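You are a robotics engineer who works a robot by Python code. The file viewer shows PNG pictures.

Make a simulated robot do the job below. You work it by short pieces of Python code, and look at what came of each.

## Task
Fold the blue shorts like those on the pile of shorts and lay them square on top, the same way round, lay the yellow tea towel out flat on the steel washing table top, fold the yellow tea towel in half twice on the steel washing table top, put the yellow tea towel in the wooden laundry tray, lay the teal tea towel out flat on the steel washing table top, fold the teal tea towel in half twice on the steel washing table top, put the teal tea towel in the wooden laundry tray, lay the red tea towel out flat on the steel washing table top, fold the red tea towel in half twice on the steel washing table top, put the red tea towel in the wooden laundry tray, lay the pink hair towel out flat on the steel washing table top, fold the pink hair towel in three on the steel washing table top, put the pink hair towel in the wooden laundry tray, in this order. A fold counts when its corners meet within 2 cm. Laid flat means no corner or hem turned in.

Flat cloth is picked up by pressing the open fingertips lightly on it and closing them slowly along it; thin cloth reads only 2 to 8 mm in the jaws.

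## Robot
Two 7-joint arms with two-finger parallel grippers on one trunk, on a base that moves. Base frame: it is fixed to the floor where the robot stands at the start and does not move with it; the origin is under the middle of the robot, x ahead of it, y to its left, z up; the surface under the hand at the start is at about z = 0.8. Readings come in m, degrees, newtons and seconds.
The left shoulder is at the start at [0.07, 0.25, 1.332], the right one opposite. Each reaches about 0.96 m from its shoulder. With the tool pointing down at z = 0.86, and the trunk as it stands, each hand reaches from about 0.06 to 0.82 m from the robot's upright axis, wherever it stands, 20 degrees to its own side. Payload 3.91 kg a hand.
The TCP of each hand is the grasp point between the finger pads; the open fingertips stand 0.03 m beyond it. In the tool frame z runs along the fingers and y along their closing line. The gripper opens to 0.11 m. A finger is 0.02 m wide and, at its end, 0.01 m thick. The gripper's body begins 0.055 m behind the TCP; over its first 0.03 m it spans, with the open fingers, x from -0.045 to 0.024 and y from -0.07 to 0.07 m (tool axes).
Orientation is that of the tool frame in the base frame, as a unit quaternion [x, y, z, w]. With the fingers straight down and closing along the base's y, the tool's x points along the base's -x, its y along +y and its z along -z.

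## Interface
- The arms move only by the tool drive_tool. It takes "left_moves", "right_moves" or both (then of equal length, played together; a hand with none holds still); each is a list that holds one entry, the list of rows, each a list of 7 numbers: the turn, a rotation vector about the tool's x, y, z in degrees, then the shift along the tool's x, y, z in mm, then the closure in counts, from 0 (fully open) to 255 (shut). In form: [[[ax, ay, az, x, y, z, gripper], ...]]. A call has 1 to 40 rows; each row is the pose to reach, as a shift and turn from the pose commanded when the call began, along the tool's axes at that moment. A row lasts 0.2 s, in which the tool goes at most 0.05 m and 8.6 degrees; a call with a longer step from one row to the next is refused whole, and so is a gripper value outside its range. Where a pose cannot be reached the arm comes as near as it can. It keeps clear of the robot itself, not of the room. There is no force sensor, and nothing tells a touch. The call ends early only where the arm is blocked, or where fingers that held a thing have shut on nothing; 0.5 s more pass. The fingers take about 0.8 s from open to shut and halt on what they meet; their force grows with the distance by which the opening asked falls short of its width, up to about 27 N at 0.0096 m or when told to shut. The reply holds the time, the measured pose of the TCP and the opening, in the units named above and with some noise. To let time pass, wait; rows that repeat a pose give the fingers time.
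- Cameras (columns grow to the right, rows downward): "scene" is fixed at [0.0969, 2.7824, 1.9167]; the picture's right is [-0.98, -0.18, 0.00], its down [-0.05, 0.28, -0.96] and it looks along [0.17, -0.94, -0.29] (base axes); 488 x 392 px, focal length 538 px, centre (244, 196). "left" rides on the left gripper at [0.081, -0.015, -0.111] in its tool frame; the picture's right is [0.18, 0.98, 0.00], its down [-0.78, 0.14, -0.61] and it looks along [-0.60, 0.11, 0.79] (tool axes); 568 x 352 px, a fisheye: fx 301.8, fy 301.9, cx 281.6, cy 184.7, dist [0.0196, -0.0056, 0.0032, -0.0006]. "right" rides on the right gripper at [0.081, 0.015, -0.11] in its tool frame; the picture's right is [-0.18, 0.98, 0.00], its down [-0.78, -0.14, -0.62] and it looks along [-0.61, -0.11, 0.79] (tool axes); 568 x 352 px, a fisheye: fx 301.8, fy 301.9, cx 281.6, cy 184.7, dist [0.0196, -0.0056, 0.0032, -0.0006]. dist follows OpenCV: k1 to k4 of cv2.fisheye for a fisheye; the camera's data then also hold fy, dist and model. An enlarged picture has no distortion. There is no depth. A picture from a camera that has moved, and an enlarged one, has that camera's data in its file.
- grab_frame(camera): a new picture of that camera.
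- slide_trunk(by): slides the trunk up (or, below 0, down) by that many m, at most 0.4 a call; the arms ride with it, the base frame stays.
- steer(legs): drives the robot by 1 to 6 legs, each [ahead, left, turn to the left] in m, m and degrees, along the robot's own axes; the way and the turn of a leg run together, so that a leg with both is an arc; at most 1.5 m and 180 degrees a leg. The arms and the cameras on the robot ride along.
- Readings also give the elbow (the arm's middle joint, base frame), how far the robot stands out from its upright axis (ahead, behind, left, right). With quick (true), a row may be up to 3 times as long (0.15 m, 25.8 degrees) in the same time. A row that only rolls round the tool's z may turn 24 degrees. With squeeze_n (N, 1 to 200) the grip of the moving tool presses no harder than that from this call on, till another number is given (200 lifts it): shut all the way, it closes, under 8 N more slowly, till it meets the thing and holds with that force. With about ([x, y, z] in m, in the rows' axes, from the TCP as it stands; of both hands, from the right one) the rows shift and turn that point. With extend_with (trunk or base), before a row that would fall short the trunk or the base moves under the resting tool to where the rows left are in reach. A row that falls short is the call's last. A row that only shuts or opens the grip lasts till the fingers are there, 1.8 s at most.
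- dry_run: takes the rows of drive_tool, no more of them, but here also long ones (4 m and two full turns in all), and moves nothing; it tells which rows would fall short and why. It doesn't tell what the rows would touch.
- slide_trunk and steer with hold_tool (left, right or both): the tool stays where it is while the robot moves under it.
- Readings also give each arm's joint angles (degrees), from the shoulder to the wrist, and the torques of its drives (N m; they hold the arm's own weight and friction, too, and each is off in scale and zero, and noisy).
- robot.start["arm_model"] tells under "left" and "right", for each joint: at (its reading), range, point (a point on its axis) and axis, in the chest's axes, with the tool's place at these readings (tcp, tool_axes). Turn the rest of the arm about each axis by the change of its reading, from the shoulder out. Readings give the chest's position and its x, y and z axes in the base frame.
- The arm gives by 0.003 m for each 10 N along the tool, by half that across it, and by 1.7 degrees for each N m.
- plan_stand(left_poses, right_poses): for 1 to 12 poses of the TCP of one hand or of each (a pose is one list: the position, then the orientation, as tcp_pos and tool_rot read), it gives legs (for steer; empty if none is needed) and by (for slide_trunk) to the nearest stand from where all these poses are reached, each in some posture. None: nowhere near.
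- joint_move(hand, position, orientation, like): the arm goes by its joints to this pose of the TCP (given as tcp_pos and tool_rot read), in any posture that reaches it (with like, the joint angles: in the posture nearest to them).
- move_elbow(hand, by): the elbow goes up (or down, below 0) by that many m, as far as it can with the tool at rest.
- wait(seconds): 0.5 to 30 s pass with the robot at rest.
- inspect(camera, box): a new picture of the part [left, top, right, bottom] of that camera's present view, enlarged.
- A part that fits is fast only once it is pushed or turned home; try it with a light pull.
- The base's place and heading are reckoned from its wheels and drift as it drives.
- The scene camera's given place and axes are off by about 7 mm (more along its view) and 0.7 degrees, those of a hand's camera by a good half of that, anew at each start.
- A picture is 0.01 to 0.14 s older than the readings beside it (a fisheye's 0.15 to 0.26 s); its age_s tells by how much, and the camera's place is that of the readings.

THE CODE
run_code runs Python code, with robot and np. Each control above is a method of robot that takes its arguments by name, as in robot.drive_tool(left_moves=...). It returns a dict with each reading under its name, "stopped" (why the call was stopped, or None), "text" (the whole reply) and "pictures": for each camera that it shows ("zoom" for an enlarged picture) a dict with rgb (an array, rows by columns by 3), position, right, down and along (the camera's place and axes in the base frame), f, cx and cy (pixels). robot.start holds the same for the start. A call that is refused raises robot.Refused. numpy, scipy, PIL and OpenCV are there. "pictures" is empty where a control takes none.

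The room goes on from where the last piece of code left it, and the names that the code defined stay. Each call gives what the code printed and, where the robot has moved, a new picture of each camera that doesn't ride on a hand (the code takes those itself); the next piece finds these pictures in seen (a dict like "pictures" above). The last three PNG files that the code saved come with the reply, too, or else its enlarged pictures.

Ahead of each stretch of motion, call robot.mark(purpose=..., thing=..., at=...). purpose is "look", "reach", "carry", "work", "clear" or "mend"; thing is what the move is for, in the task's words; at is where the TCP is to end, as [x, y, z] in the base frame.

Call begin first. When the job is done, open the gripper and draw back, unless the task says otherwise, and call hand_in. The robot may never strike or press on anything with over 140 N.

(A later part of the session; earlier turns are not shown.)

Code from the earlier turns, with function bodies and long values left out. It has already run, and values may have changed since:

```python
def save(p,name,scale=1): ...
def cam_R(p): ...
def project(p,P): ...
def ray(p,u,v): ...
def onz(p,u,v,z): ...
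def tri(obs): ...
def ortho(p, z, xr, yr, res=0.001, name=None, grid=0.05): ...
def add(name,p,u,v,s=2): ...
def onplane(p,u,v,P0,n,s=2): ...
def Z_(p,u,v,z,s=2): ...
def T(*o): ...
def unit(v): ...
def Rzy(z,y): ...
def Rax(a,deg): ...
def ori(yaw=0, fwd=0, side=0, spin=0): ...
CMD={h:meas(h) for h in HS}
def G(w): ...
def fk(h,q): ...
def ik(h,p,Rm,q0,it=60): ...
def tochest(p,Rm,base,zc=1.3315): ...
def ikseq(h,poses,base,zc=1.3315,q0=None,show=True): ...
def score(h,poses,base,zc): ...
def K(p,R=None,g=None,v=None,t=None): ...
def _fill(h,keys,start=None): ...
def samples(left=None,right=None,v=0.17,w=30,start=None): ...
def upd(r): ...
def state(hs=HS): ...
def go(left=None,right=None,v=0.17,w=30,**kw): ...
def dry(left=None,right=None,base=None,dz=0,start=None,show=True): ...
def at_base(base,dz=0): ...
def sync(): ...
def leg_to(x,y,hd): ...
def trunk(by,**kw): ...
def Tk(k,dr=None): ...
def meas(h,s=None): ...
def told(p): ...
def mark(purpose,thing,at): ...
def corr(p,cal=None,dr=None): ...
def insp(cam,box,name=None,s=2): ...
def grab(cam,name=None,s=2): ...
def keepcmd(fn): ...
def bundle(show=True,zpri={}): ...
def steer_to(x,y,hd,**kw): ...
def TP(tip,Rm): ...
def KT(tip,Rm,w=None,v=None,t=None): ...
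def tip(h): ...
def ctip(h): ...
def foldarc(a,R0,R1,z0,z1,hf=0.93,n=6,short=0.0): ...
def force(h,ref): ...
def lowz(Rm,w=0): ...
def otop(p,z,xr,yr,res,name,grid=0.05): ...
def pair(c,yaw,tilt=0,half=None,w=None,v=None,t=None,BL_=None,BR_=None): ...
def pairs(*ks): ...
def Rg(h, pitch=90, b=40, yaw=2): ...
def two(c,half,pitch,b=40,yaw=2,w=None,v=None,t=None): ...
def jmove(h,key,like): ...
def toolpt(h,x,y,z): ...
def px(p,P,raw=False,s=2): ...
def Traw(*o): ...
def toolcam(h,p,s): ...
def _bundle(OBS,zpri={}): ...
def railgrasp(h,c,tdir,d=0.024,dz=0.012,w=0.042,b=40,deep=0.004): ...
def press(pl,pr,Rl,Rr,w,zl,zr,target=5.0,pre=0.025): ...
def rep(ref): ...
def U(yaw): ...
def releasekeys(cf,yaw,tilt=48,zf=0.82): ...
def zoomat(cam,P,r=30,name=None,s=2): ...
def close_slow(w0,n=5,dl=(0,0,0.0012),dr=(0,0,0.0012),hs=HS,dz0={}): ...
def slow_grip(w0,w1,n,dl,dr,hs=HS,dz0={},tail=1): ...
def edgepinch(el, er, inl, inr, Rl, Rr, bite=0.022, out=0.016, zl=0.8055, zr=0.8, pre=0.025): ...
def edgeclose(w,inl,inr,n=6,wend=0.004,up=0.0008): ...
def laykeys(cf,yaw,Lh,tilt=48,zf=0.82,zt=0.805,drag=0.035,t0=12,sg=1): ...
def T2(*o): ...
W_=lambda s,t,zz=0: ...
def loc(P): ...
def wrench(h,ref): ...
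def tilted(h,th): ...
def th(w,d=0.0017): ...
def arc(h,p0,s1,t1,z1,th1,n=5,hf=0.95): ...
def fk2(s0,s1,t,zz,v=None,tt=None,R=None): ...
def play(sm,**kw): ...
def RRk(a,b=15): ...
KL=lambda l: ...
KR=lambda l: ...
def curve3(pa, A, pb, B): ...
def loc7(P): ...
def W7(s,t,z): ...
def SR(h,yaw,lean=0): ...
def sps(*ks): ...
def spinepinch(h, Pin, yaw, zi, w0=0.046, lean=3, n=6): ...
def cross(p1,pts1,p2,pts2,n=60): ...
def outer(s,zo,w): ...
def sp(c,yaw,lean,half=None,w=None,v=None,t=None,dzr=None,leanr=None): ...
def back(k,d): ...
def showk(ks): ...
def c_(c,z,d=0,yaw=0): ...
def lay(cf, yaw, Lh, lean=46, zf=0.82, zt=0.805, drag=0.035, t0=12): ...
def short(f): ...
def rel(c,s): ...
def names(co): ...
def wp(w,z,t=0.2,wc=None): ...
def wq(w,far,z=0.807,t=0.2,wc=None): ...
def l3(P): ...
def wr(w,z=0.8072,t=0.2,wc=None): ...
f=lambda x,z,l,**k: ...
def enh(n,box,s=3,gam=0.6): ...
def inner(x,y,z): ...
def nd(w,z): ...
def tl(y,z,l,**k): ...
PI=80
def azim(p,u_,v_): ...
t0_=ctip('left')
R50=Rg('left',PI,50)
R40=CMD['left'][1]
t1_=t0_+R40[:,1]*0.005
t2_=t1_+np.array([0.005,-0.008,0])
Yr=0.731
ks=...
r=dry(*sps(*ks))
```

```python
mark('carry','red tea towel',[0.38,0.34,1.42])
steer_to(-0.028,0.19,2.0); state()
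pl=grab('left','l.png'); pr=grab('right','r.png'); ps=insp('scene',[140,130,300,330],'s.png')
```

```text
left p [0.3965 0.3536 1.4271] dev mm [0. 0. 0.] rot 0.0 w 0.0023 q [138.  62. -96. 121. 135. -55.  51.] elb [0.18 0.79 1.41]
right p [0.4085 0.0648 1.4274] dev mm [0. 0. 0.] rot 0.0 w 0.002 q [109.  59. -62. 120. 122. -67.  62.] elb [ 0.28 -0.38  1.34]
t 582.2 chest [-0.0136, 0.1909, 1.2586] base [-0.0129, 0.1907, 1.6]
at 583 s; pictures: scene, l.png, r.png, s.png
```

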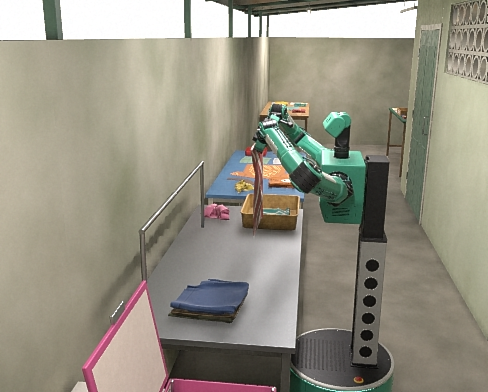

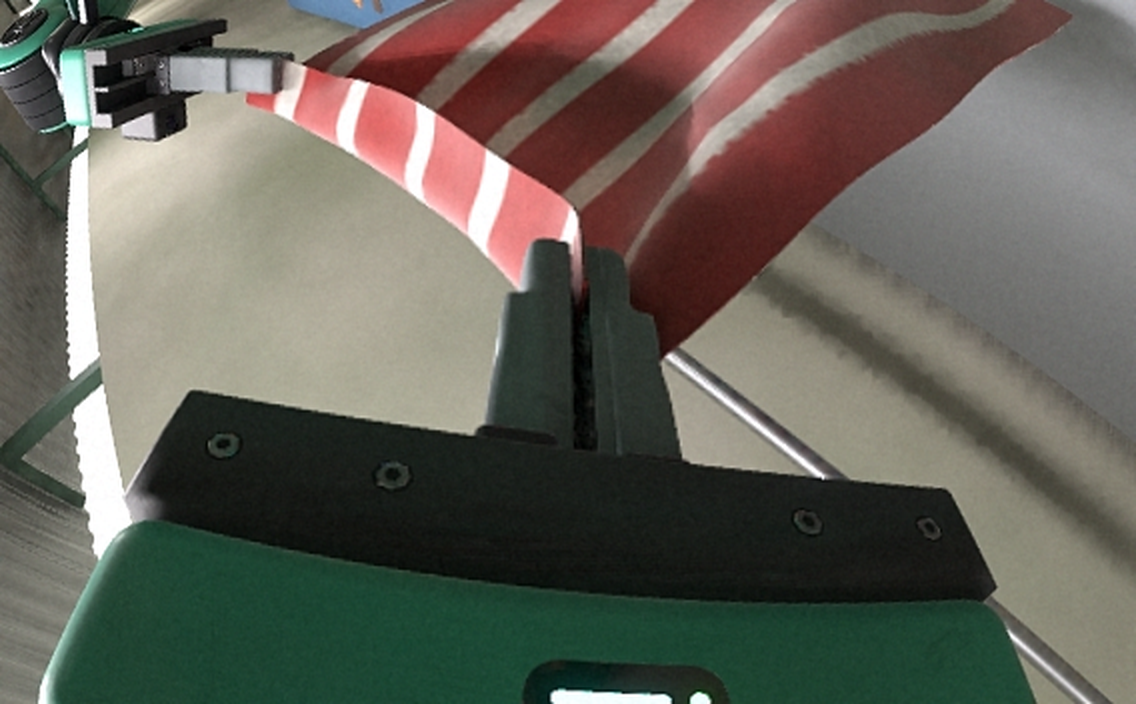

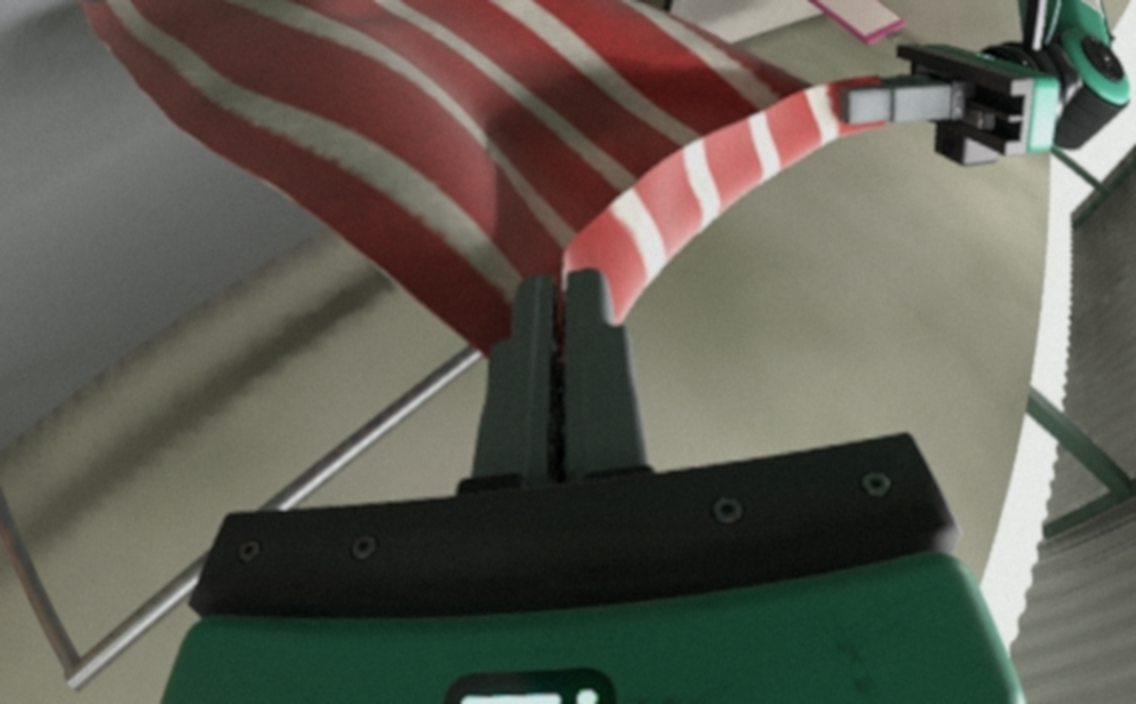

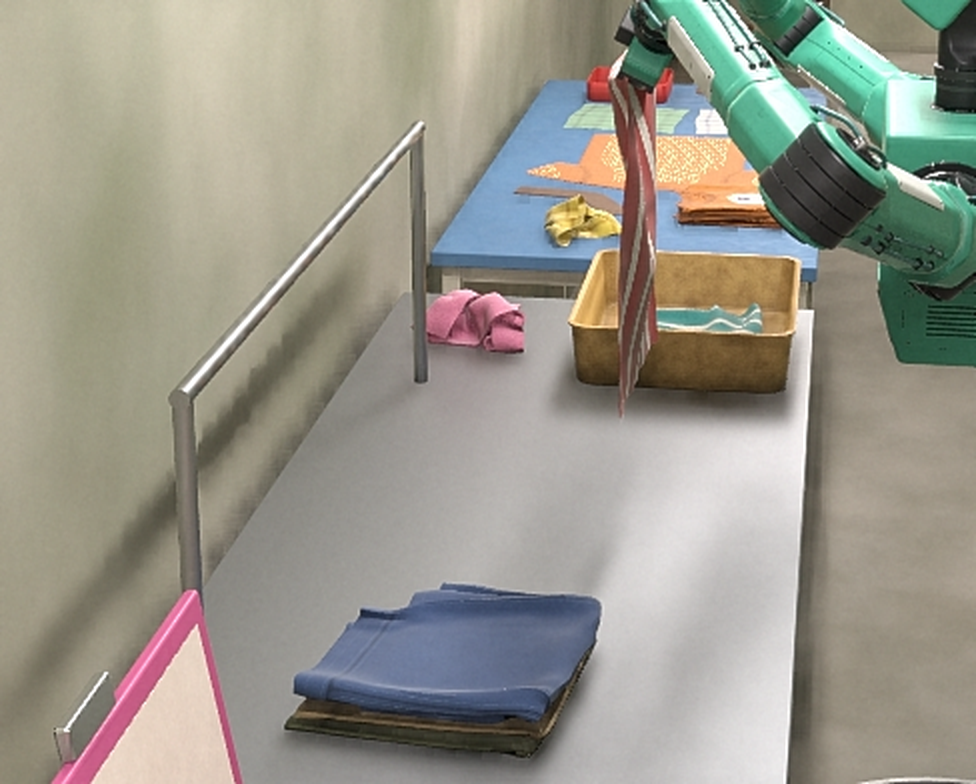

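```python
for p,uv in ((pl,(700,372)),(pl,(1090,695)),(pr,(450,368)),(pr,(76,680))): print(Z_(p,*uv,1.205).round(3))
Yl=0.195
def yy(x): return Yl+0.035*(x-0.5)
dx=-0.01
lk=[(0.60,1.34,28,50),(0.725,1.255,30,50),(0.705,1.215,30,50),(0.63,1.16,27,50),(0.48,1.02,15,48),(0.33,0.87,4,46),(0.272,0.822,0,45)]
ks=[two([x+(dx if x>0.5 else 0),yy(x),z],0.122,p,b) for x,z,p,b in lk]
r=dry(*sps(*ks))
```

```text
[0.791 0.213 1.205]
[0.774 0.697 1.205]
[0.791 0.253 1.205]
[ 0.814 -0.222  1.205]
29 rows: every row is in reach
at 583 s; pictures: scene
```

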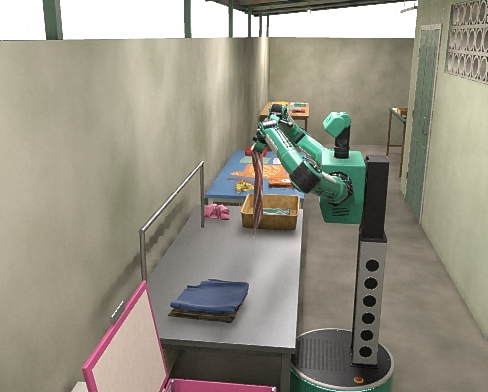

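```python
mark('work','red tea towel',[0.272,0.33,0.843])
go(*sps(*ks)); state()
pl=grab('left','l.png'); pr=grab('right','r.png'); ps=insp('scene',[185,215,305,300],'s.png')
```

```text
left p [0.2679 0.3315 0.8435] dev mm [0.9 1.3 0.3] rot 0.2 w 0.0023 q [  63.   60. -117.  130.   53.  -20.   76.] elb [0.23 0.79 1.15]
right p [0.2768 0.0441 0.8428] dev mm [-0.2  0.2 -0.4] rot 0.3 w 0.002 q [ 46.  67. -98. 130.  70. -26.  53.] elb [ 0.19 -0.41  1.14]
t 589.6 chest [-0.0146, 0.1916, 1.258] base [-0.0129, 0.1908, 1.6]
at 590 s; pictures: scene, l.png, r.png, s.png
```

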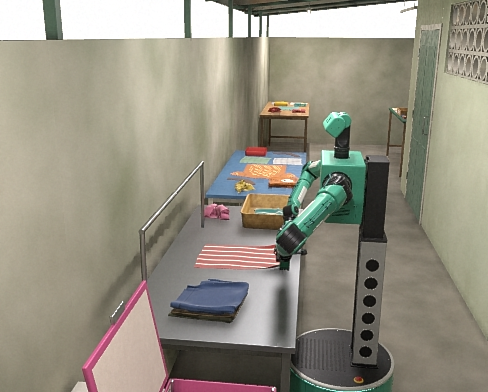

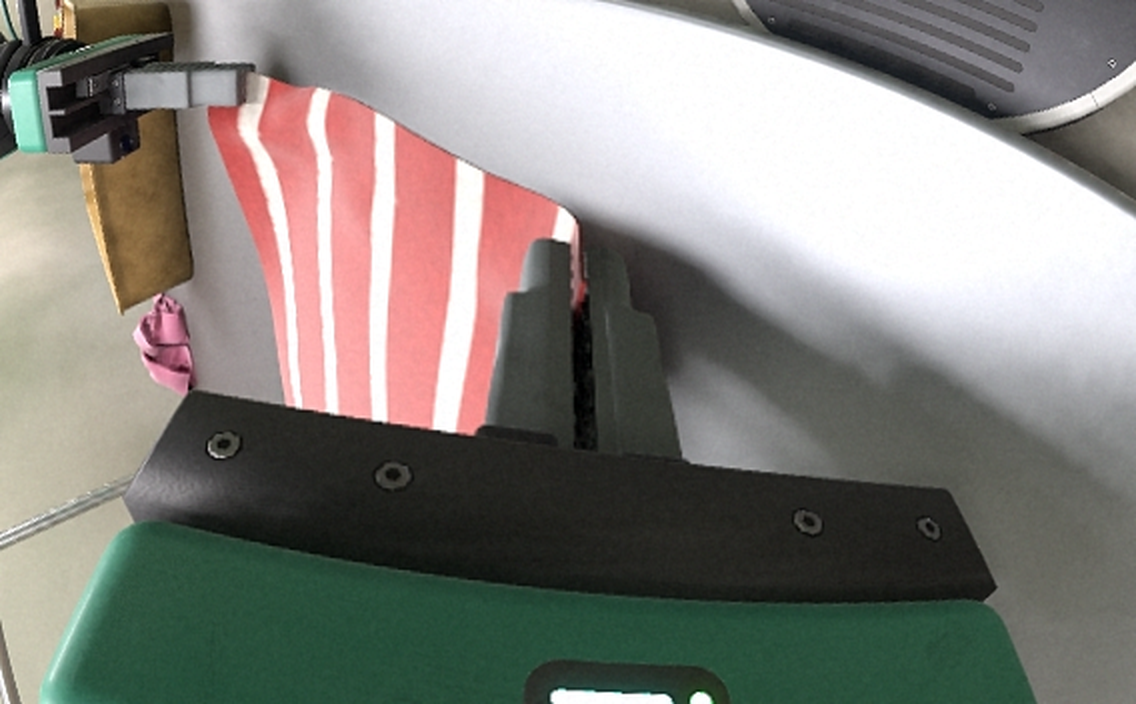

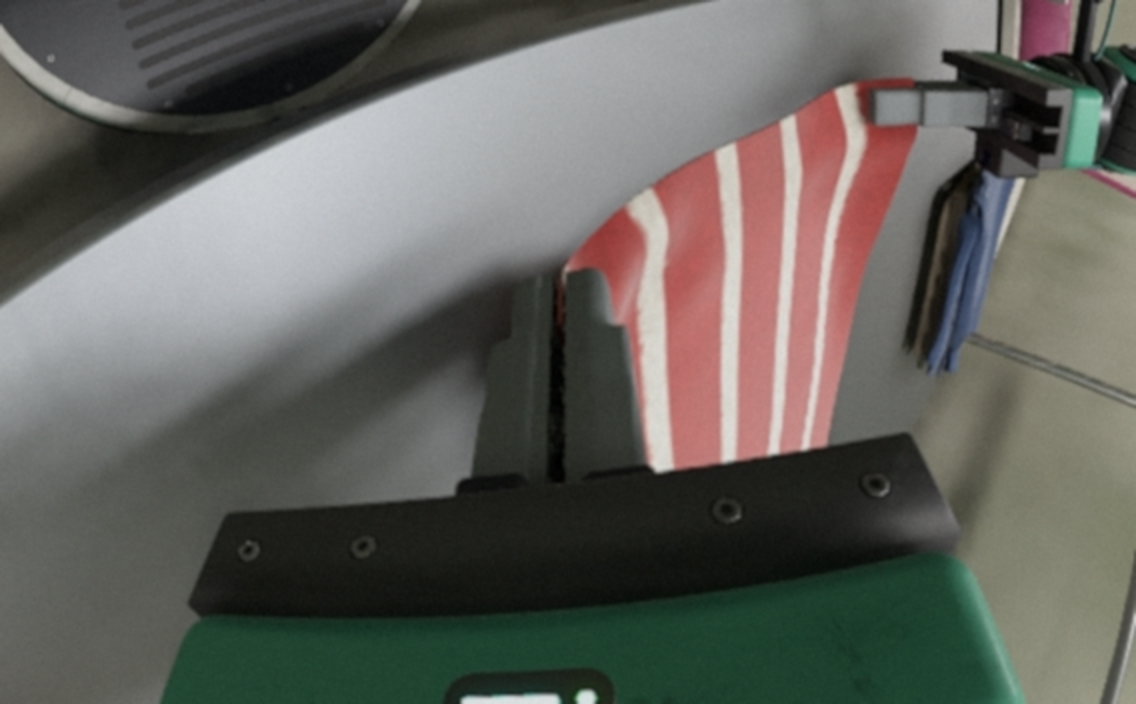

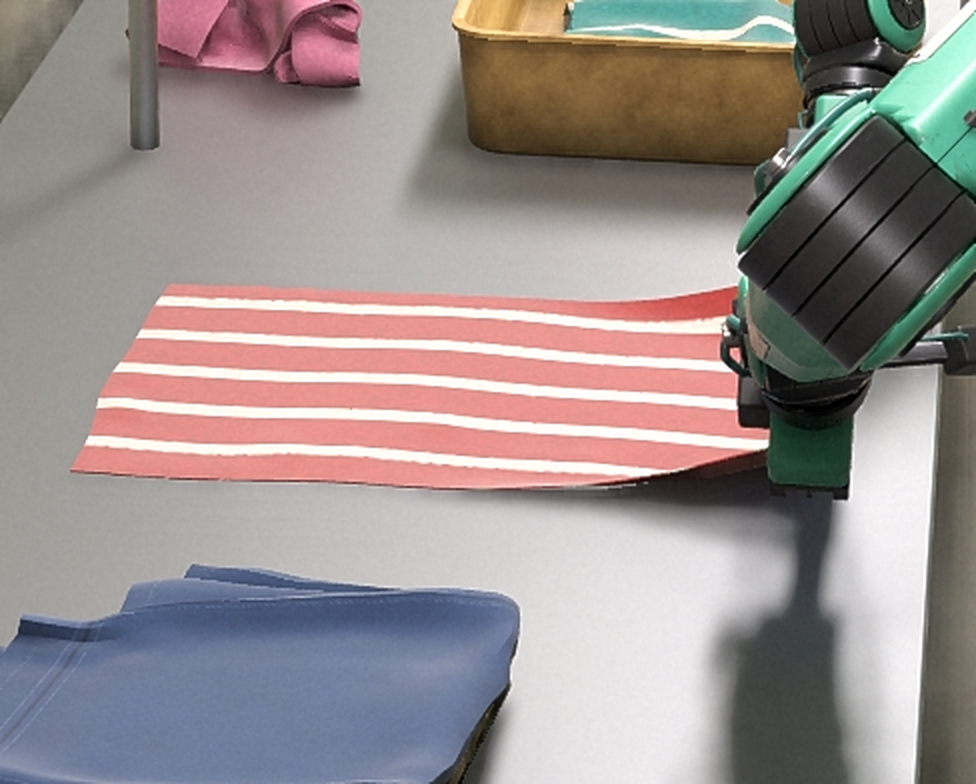

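```python
mark('clear','red tea towel',[0.48,0.33,0.975])
y0=yy(0.272)
ks=[two([0.272,y0,0.827],0.127,0,45,w=0.02,t=0.6),two([0.272,y0,0.838],0.168,0,42,w=0.03,v=0.08),two([0.30,y0,0.91],0.175,0,25),sp([0.485,yy(0.485),0.945],2,0,half=0.135,w=0.046)]
go(*sps(*ks),w=40); state()
pl=grab('left','l.png'); pr=grab('right','r.png'); ps=insp('scene',[185,215,305,300],'s.png')
```

```text
left p [0.4806 0.3304 0.9749] dev mm [ 0.4  1.  -0.1] rot 0.2 w 0.0464 q [ 100.   32. -116.  111.   90.  -67.  -13.] elb [0.38 0.65 1.31]
right p [0.4903 0.0604 0.9687] dev mm [ 0.5  0.8 -0.3] rot 0.4 w 0.046 q [ 81.  41. -94. 112.  80. -84. -17.] elb [ 0.38 -0.29  1.21]
t 594.6 chest [-0.0121, 0.1918, 1.2584] base [-0.0129, 0.1907, 1.6]
at 595 s; pictures: scene, l.png, r.png, s.png
```

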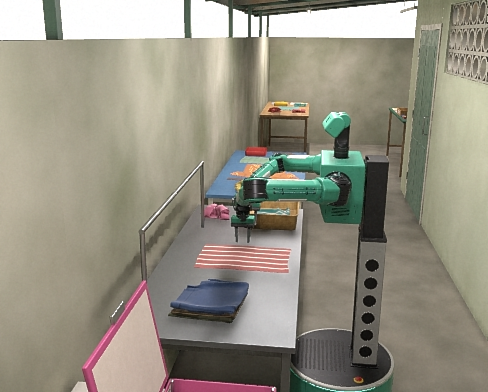

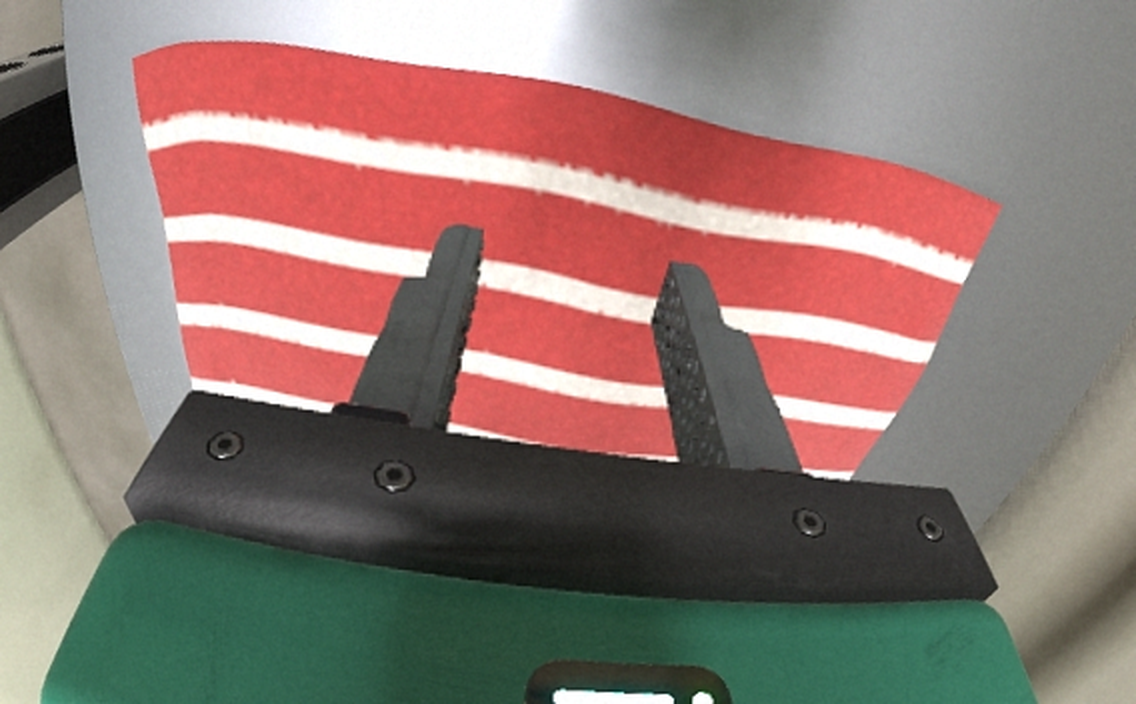

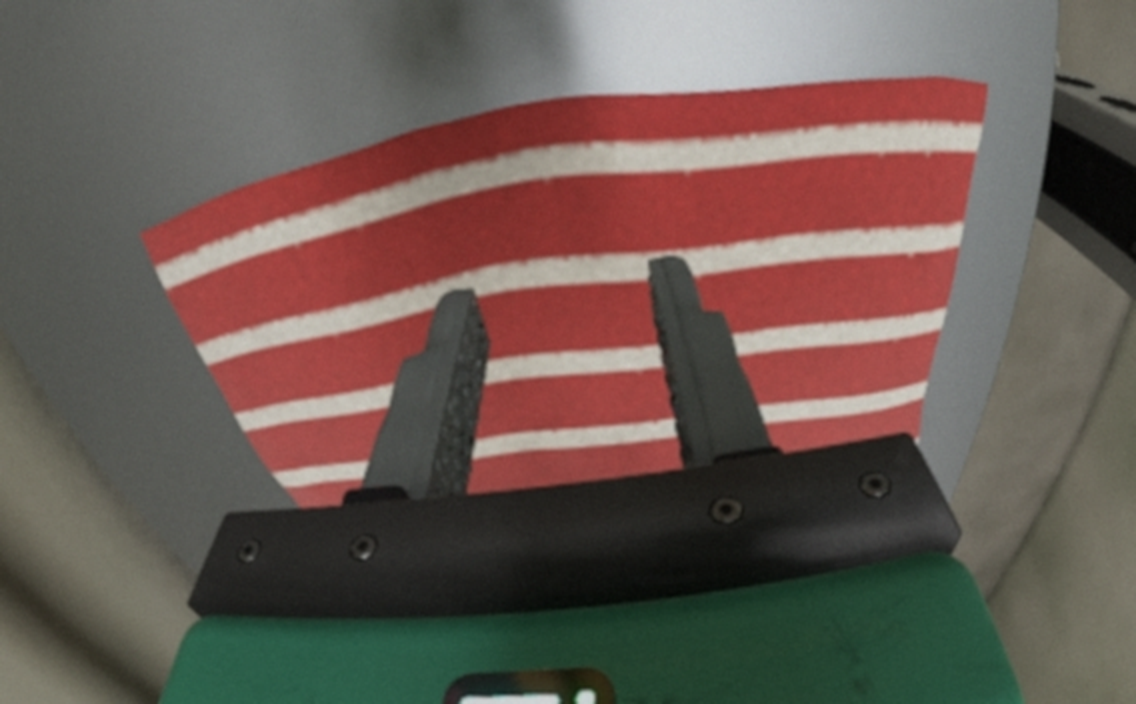

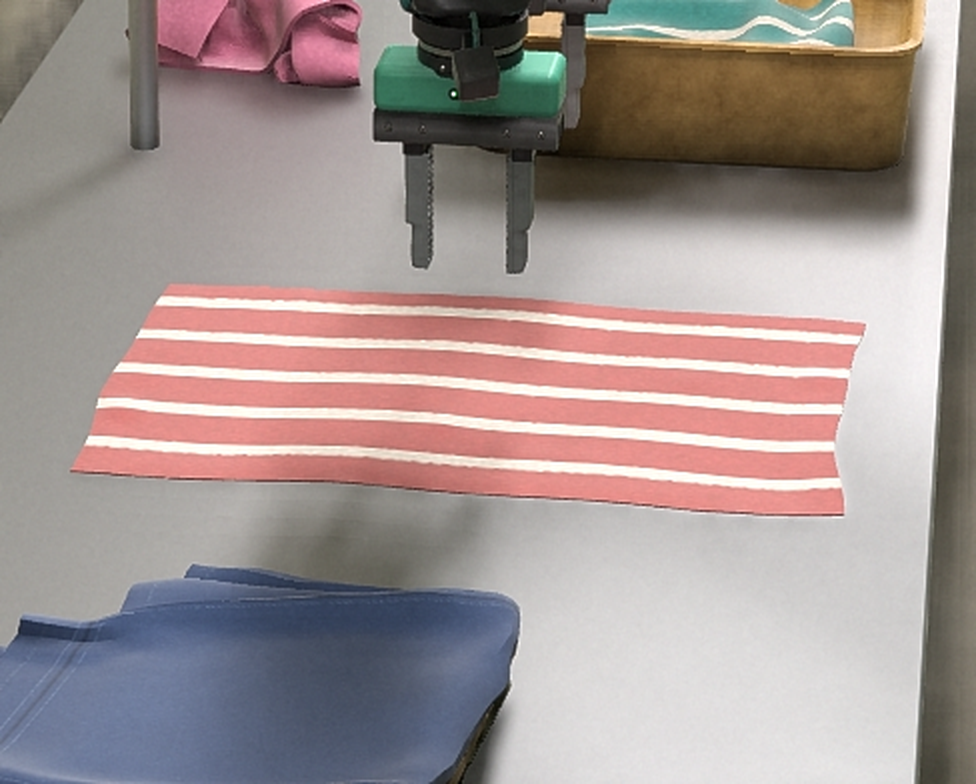

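```python
NL=Z_(pl,132,59,0.807); FL=Z_(pl,1001,207,0.807); NR=Z_(pr,988,84,0.801); FR=Z_(pr,141,232,0.801)
print(NL,FL,NR,FR); print('len',np.linalg.norm(FL-NL),np.linalg.norm(FR-NR),'wid',np.linalg.norm((NL-NR)[:2]),np.linalg.norm((FL-FR)[:2]))
print('mid',(NL+FL)/2,(NR+FR)/2)
otop(pl,0.807,(0.2,0.8),(0.0,0.4),0.0006,'o.png',0.02); otop(pr,0.801,(0.2,0.8),(0.0,0.4),0.0006,'o2.png',0.02)
REDFLAT=(pl,pr,ps)
```

```text
[0.2508 0.3431 0.807 ] [0.7259 0.3609 0.807 ] [0.2652 0.0348 0.801 ] [0.7419 0.0518 0.801 ]
len 0.4754260277025164 0.47695239030835296 wid 0.30868249856587004 0.3094685162437429
mid [0.4883 0.352  0.807 ] [0.5036 0.0433 0.801 ]
at 595 s; pictures: o.png, o2.png
```

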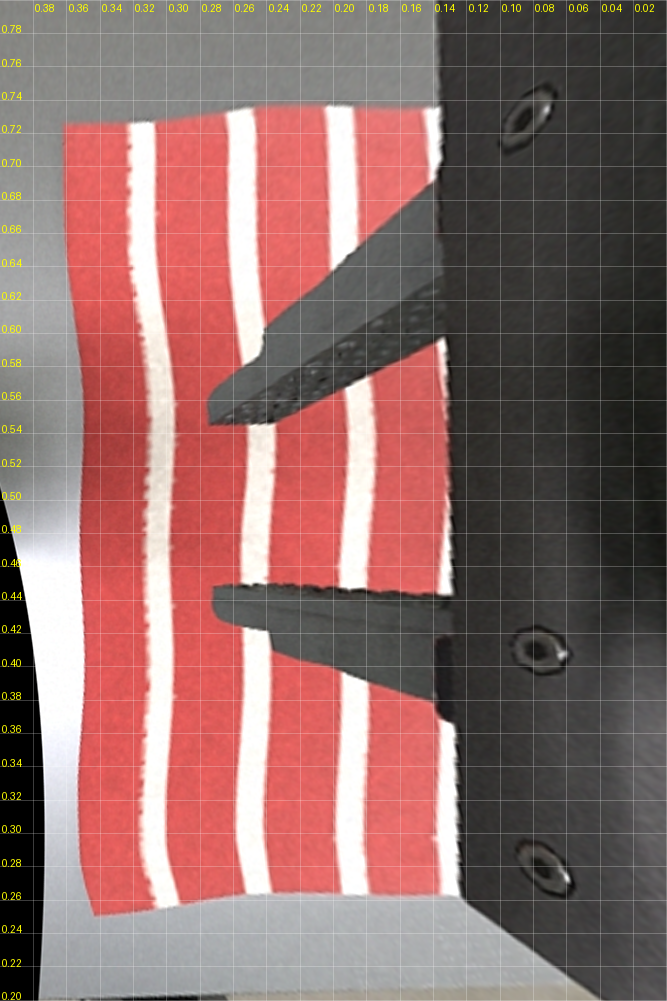

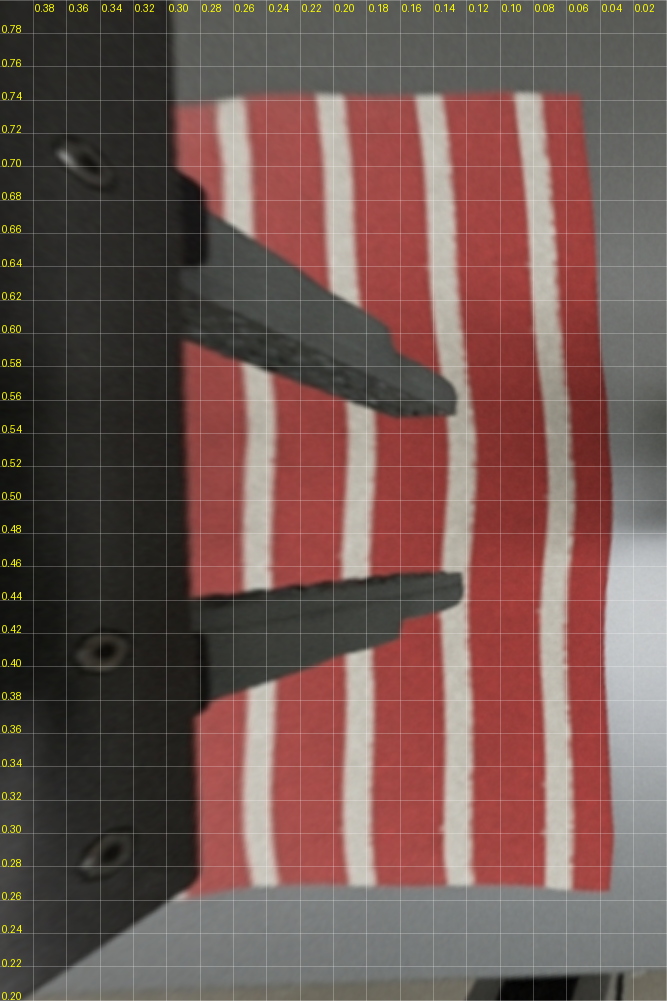

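```python
def pinch(h,C,yaw,z,w0,n=7,side=1,lean=0,pre=0.03):
    Rm=SR(h,yaw,lean); d=U(yaw)*side; P=np.array([C[0],C[1],z])
    dn=[KT(P+[0,0,pre],Rm,w=w0),KT(P+[0,0,0.007],Rm,w=w0,t=0.4),KT(P,Rm,w=w0,t=0.4)]
    cl=[KT(P+d*(w0-w)/2,Rm,w=w,t=0.2) for w in np.linspace(w0,0.007,n+1)[1:]]
    cl+=[KT(P+d*(w0-0.001)/2,Rm,w=0.0,t=0.2),KT(P+d*(w0+0.005)/2,Rm,w=0.0,t=0.2)]
    return dn,cl
CL=(0.4905,0.331); CR=(0.5050,0.054)
dl,cl_=pinch('left',CL,2,0.8045,0.048,n=6); dr,cr_=pinch('right',CR,2,0.7985,0.048,n=6)
mark('reach','red tea towel',[CL[0],CL[1],0.835])
go(dl,dr); state()
pl=grab('left','l.png'); pr=grab('right','r.png')
for p,z,cs in ((pl,0.807,None),(pr,0.801,None)): pass
```

```text
left p [0.4908 0.3314 0.8365] dev mm [0.3 0.4 2. ] rot 0.1 w 0.0464 q [  86.   28. -121.  100.   79.  -58.  -13.] elb [0.4  0.62 1.23]
right p [0.5051 0.0546 0.8321] dev mm [0.1 0.6 3.6] rot 0.2 w 0.046 q [  70.   37. -100.  101.   69.  -72.  -21.] elb [ 0.38 -0.27  1.14]
t 596.5 chest [-0.0135, 0.1916, 1.2584] base [-0.0129, 0.1907, 1.6]
at 597 s; pictures: scene, l.png, r.png
```

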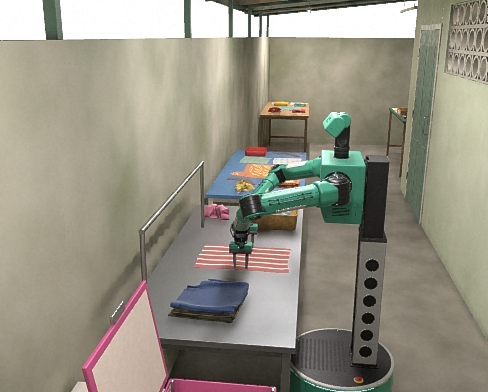

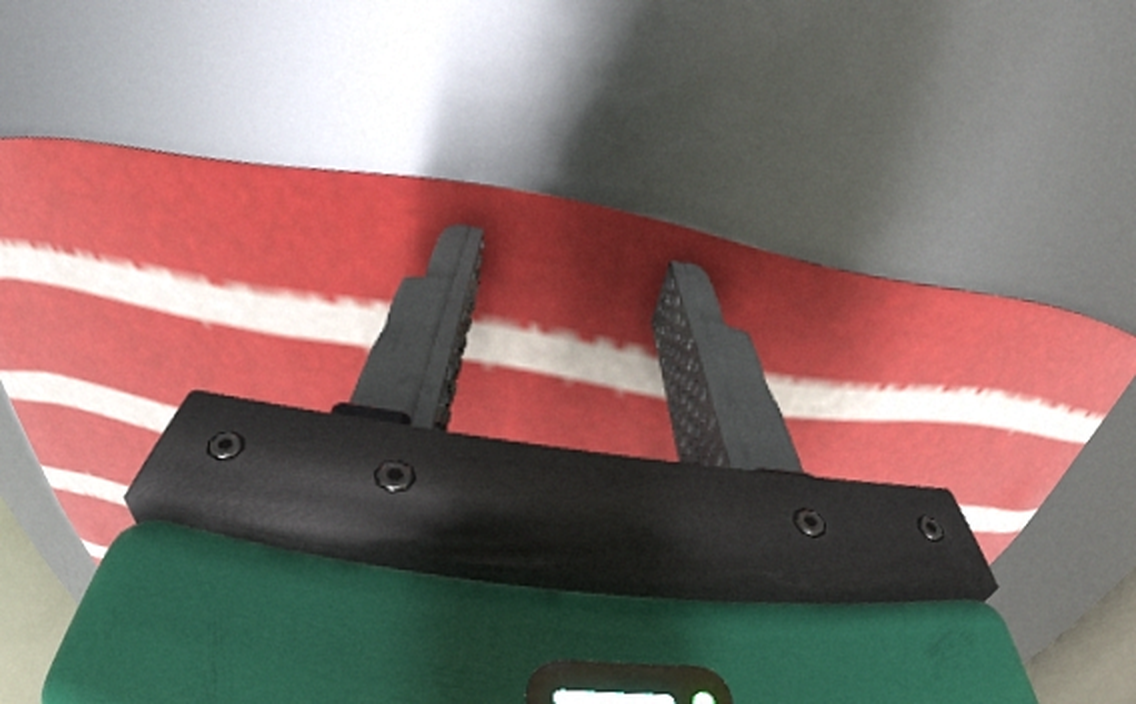

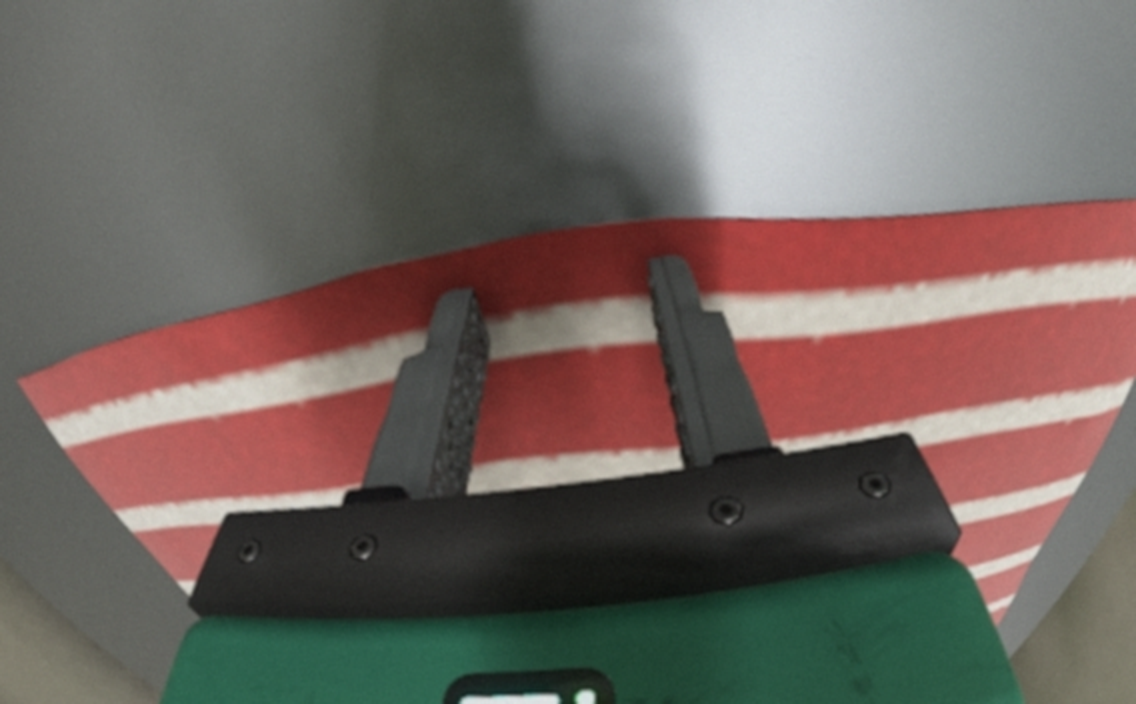

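```python
f=lambda p,u_,v_,z: Z_(p,u_,v_,z)[:2].round(4)
print('L near hem s2',f(pl,12,400,0.807),'far hem s1',f(pl,1097,430,0.807),'s2',f(pl,1030,520,0.807),'pads',f(pl,483,229,0.807),f(pl,672,263,0.807))
print('R far corner',f(pr,18,380,0.801),'far s1',f(pr,55,434,0.801),'near s2',f(pr,1128,395,0.801),'pads',f(pr,473,290,0.801),f(pr,650,261,0.801))
p0,p1=REDFLAT[0],REDFLAT[1]
print('before: L near s2',f(p0,168,243,0.807),'far s1',f(p0,968,273,0.807),'s2',f(p0,932,352,0.807))
print('before: R far s1',f(p1,160,276,0.801),'near s2',f(p1,962,235,0.801))
```

```text
L near hem s2 [0.2697 0.2352] far hem s1 [0.7292 0.3172] s2 [0.737  0.2578] pads [0.4655 0.3396] [0.5145 0.3405]
R far corner [0.7414 0.0513] far s1 [0.7416 0.0825] near s2 [0.2661 0.1275] pads [0.5312 0.0474] [0.4821 0.0453]
before: L near s2 [0.2649 0.2363] far s1 [0.7269 0.3155] s2 [0.7343 0.2572]
before: R far s1 [0.7431 0.0823] near s2 [0.2684 0.1245]
at 597 s; pictures: none, as the robot has not moved
```

```python
go(cl_,cr_); state()
a=ctip('left'); b=ctip('right'); cc=(a+b)/2; HF=float(np.linalg.norm((a-b)[:2])/2); print(cc,HF)
pz=insp('left',[235,60,345,200],'z.png'); pz2=insp('right',[225,70,335,210],'z2.png')
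```

```text
left p [0.5171 0.3333 0.8367] dev mm [0.1 1.4 2.2] rot 0.4 w 0.0027 q [  86.   27. -120.   96.   82.  -59.  -17.] elb [0.41 0.62 1.22]
right p [0.5308 0.0566 0.832 ] dev mm [-0.7  1.7  3.5] rot 0.2 w 0.0086 q [ 70.  35. -99.  96.  71. -72. -25.] elb [ 0.38 -0.26  1.14]
t 598.5 chest [-0.0136, 0.1915, 1.2581] base [-0.0129, 0.1907, 1.6]
[0.5242 0.1934 0.8015] 0.13868962650465247
at 598 s; pictures: scene, z.png, z2.png
```

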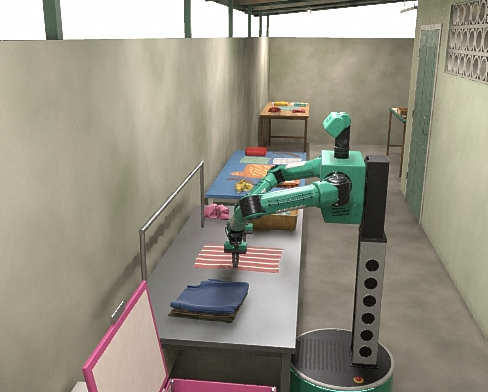

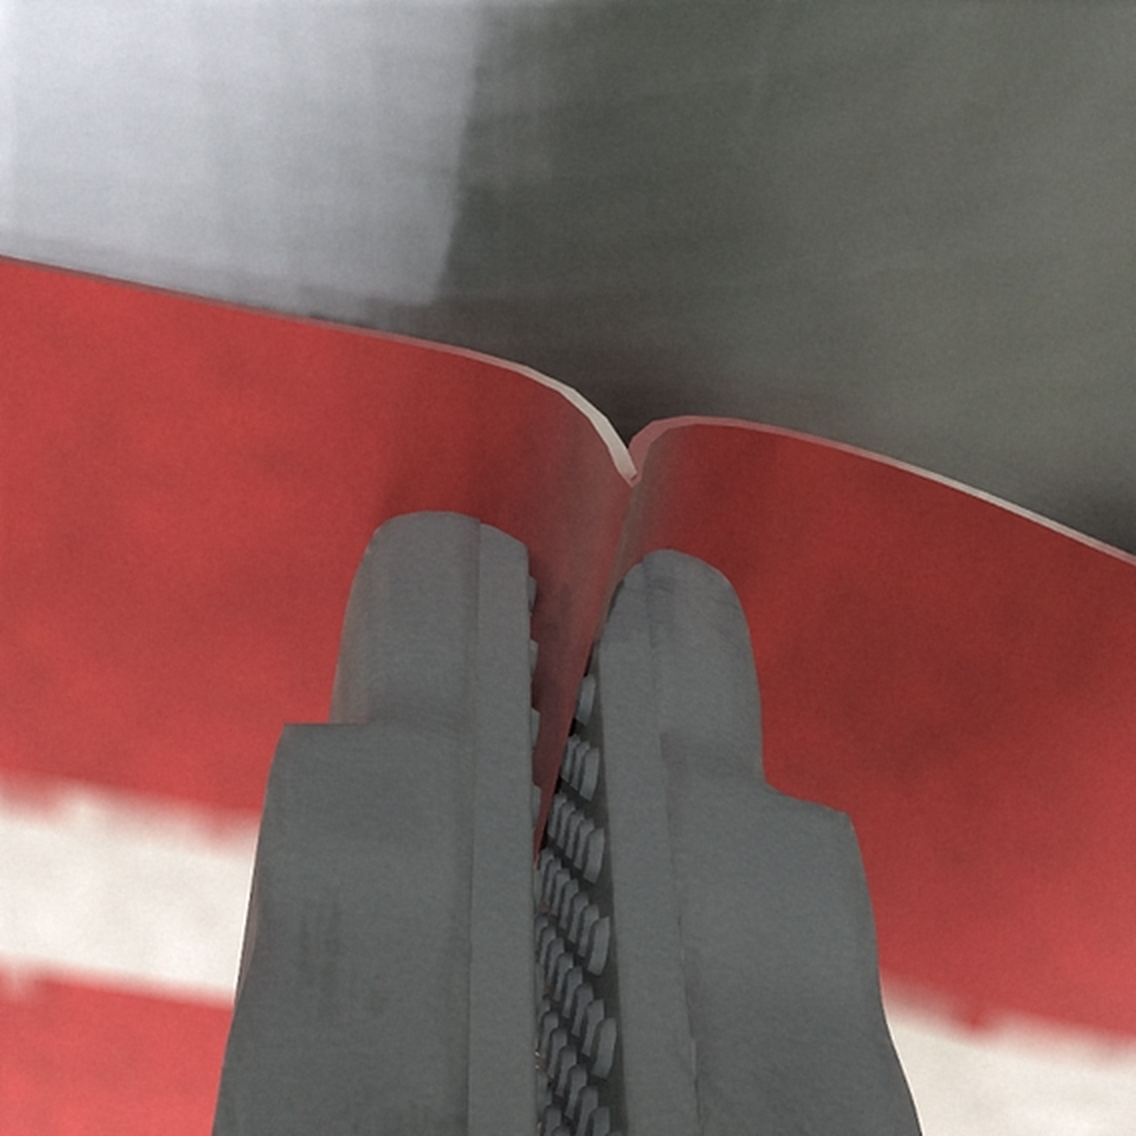

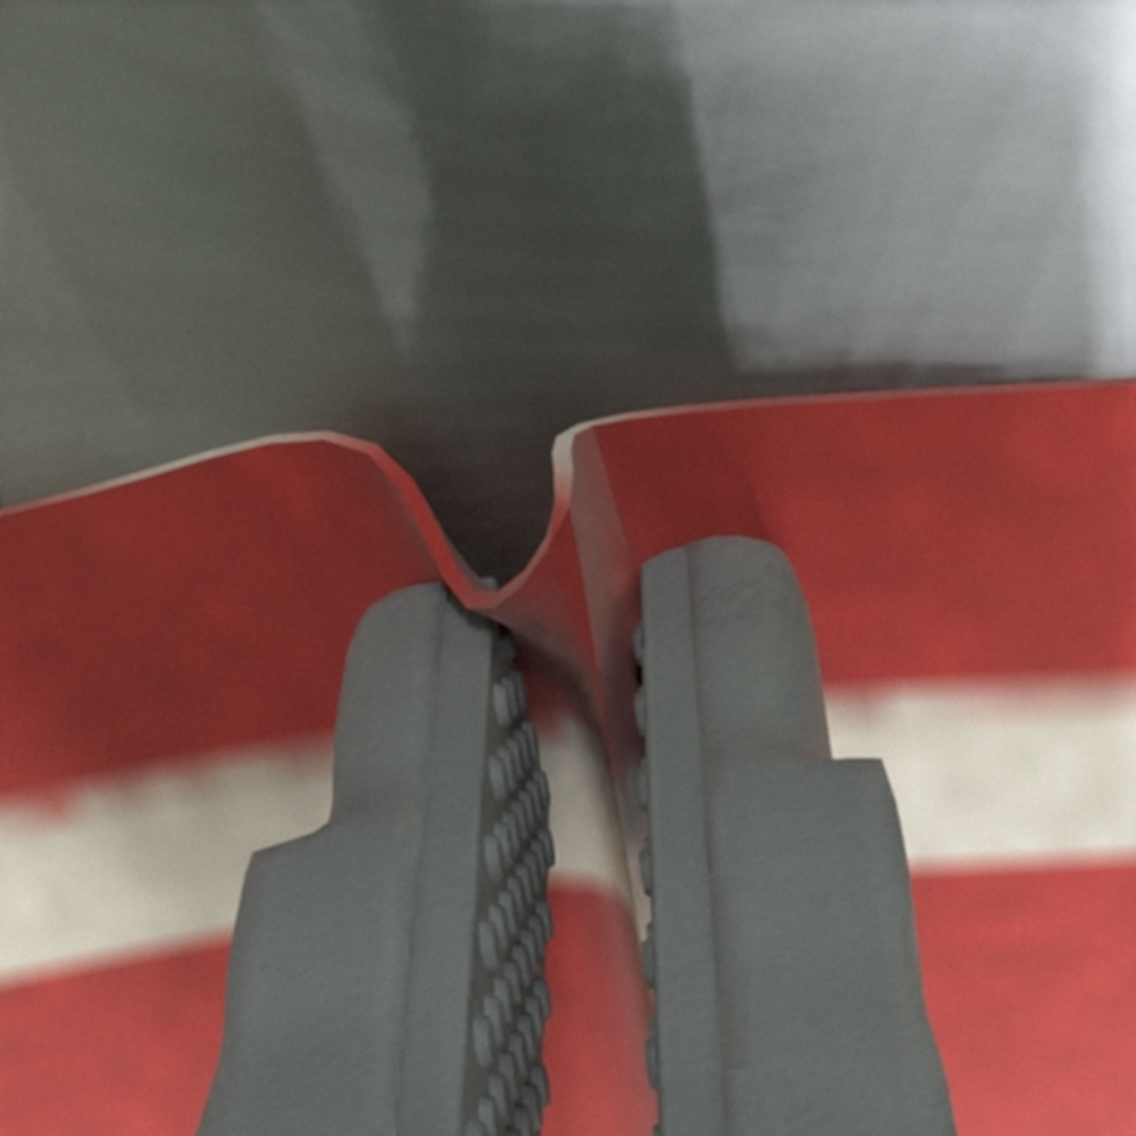

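```python
pl=grab('left','l.png'); pr=grab('right','r.png'); ps=insp('scene',[185,215,305,300],'s.png')
```

```text
at 598 s; pictures: l.png, r.png, s.png
```

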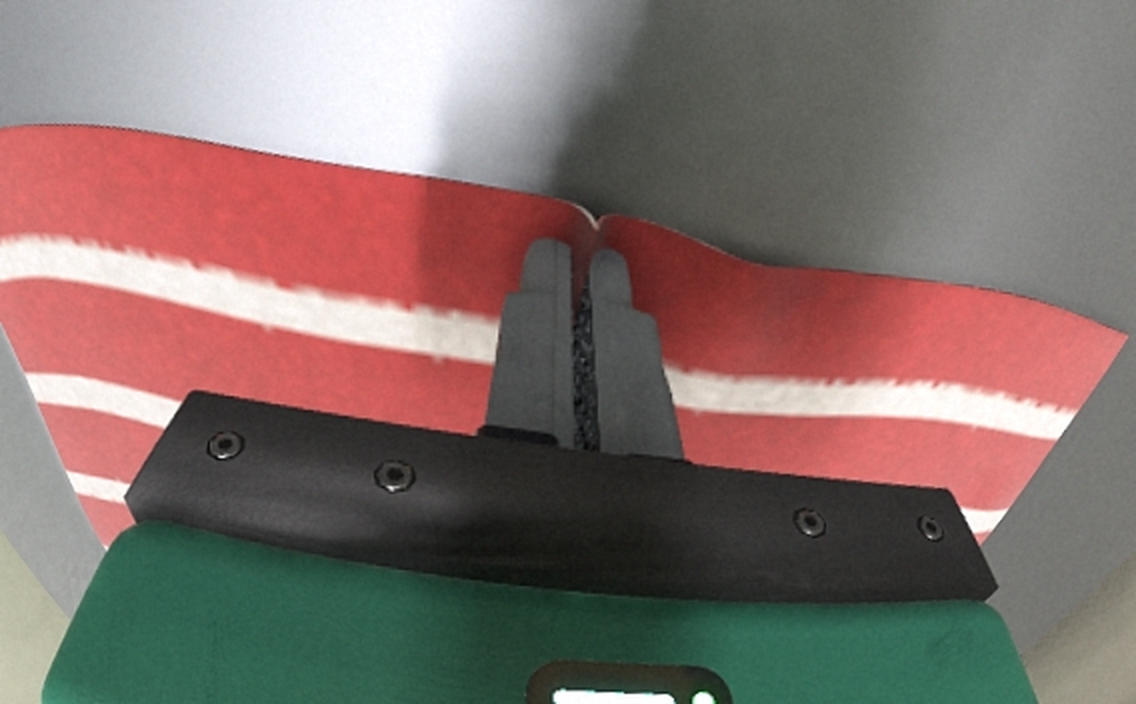

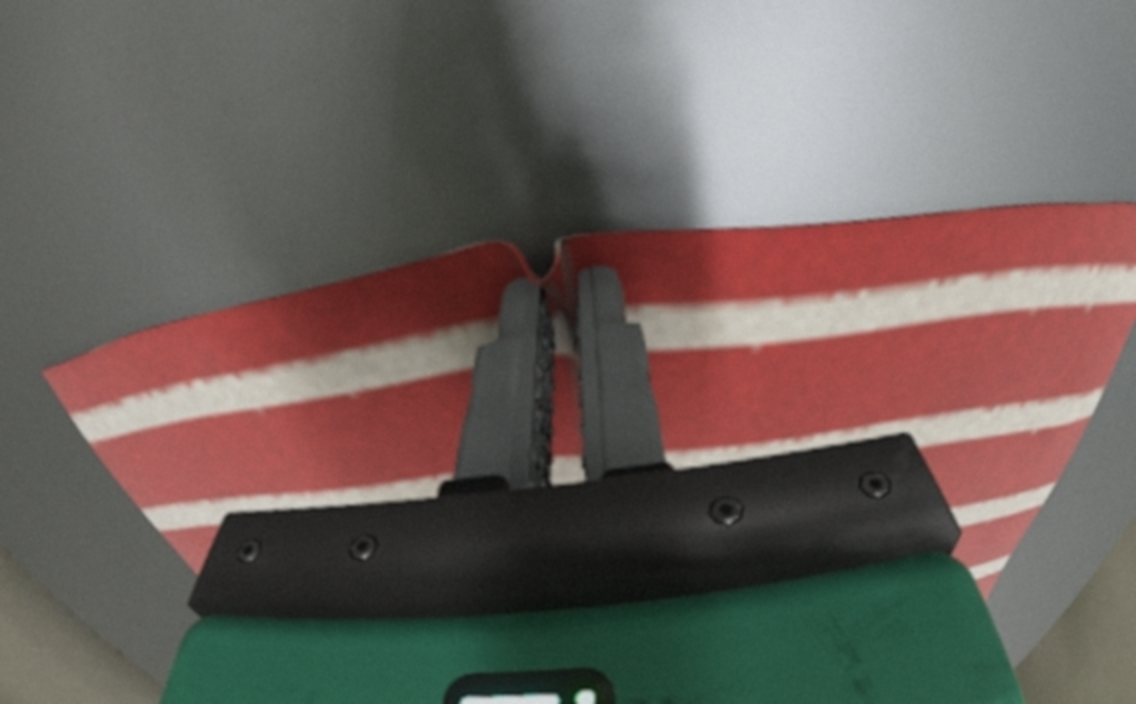

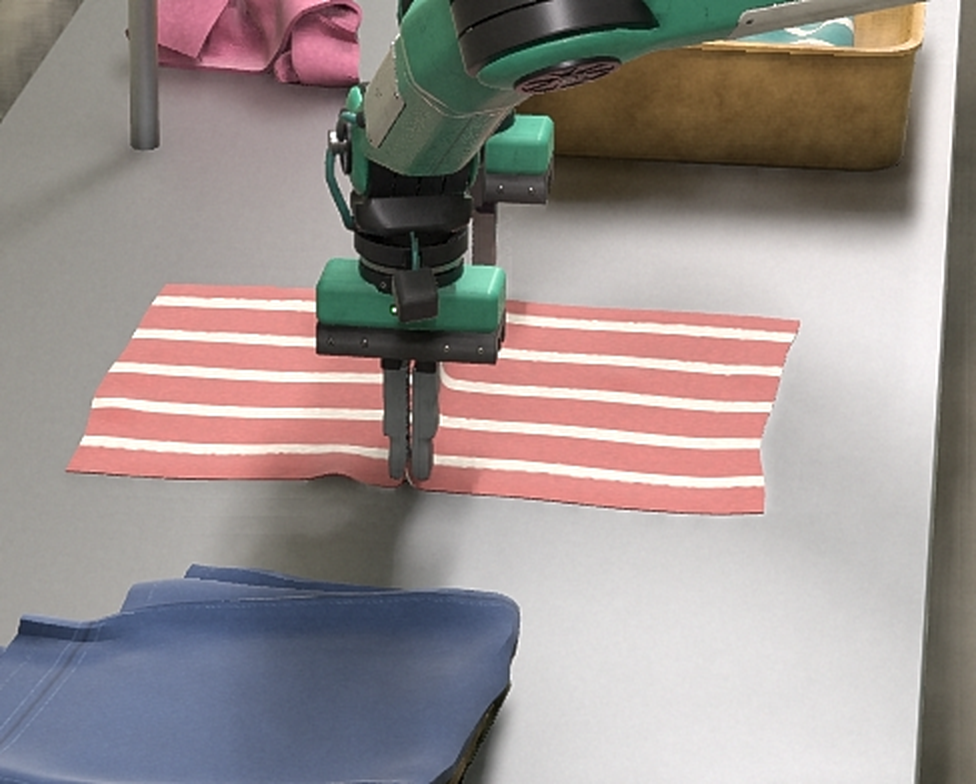

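```python
print('L far corner',f(pl,1128,336,0.807),'far s1',f(pl,1068,425,0.807),'far s2',f(pl,1000,522,0.807),'near s2',f(pl,32,387,0.807),'jaw',f(pl,580,247,0.807))
print('R far corner',f(pr,43,371,0.801),'far s1',f(pr,81,428,0.801),'far s2',f(pr,151,520,0.801),'near s2',f(pr,1097,401,0.801),'jaw',f(pr,560,275,0.801))
ps0=REDFLAT[2]
for n,a,b in [('NL',(845,515),(763,514)),('NR',(866,324),(800,321)),('FL',(70,471),(66,470)),('FR',(169,284),(164,284))]:
    print(n,(Z_(ps,*b,0.805)-Z_(ps0,*a,0.805)).round(4))
```

```text
L far corner [0.7297 0.3643] far s1 [0.7318 0.3182] far s2 [0.7415 0.257 ] near s2 [0.3146 0.248 ] jaw [0.5166 0.3411]
R far corner [0.7441 0.0515] far s1 [0.7443 0.0826] far s2 [0.7447 0.1426] near s2 [0.3128 0.1293] jaw [0.5325 0.0482]
NL [0.049  0.0061 0.    ]
NR [0.0441 0.0014 0.    ]
FL [ 0.0028 -0.0011  0.    ]
FR [0.0034 0.0005 0.    ]
at 598 s; pictures: none, as the robot has not moved
```

```python
mark('work','red tea towel',[0.36,0.33,0.84])
HF=0.1385
cf=(0.365,0.19)
LK=lay(cf,2,0.218)
go(*sps(sp([cc[0]+0.002,cc[1],0.83],2.6,0,v=0.08),sp([cc[0]+0.01,cc[1],0.93],2.2,2),sp([cc[0]+0.05,cc[1]+0.002,1.03],2,7),sp([0.633,0.199,1.055],2,12))); state()
pl=grab('left','l.png'); pr=grab('right','r.png'); ps=insp('scene',[185,195,265,280],'s.png')
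```

```text
left p [0.6222 0.3383 1.0847] dev mm [0.3 1.1 0.4] rot 0.2 w 0.0027 q [ 106.   29. -111.   93.   93.  -71.  -26.] elb [0.39 0.63 1.35]
right p [0.6311 0.0607 1.079 ] dev mm [-0.5  0.3  0.7] rot 0.2 w 0.0027 q [ 90.  35. -89.  95.  80. -85. -30.] elb [ 0.4  -0.26  1.26]
t 601.0 chest [-0.0119, 0.1917, 1.2585] base [-0.0129, 0.1908, 1.6]
at 604 s; pictures: scene, l.png, r.png, s.png
```

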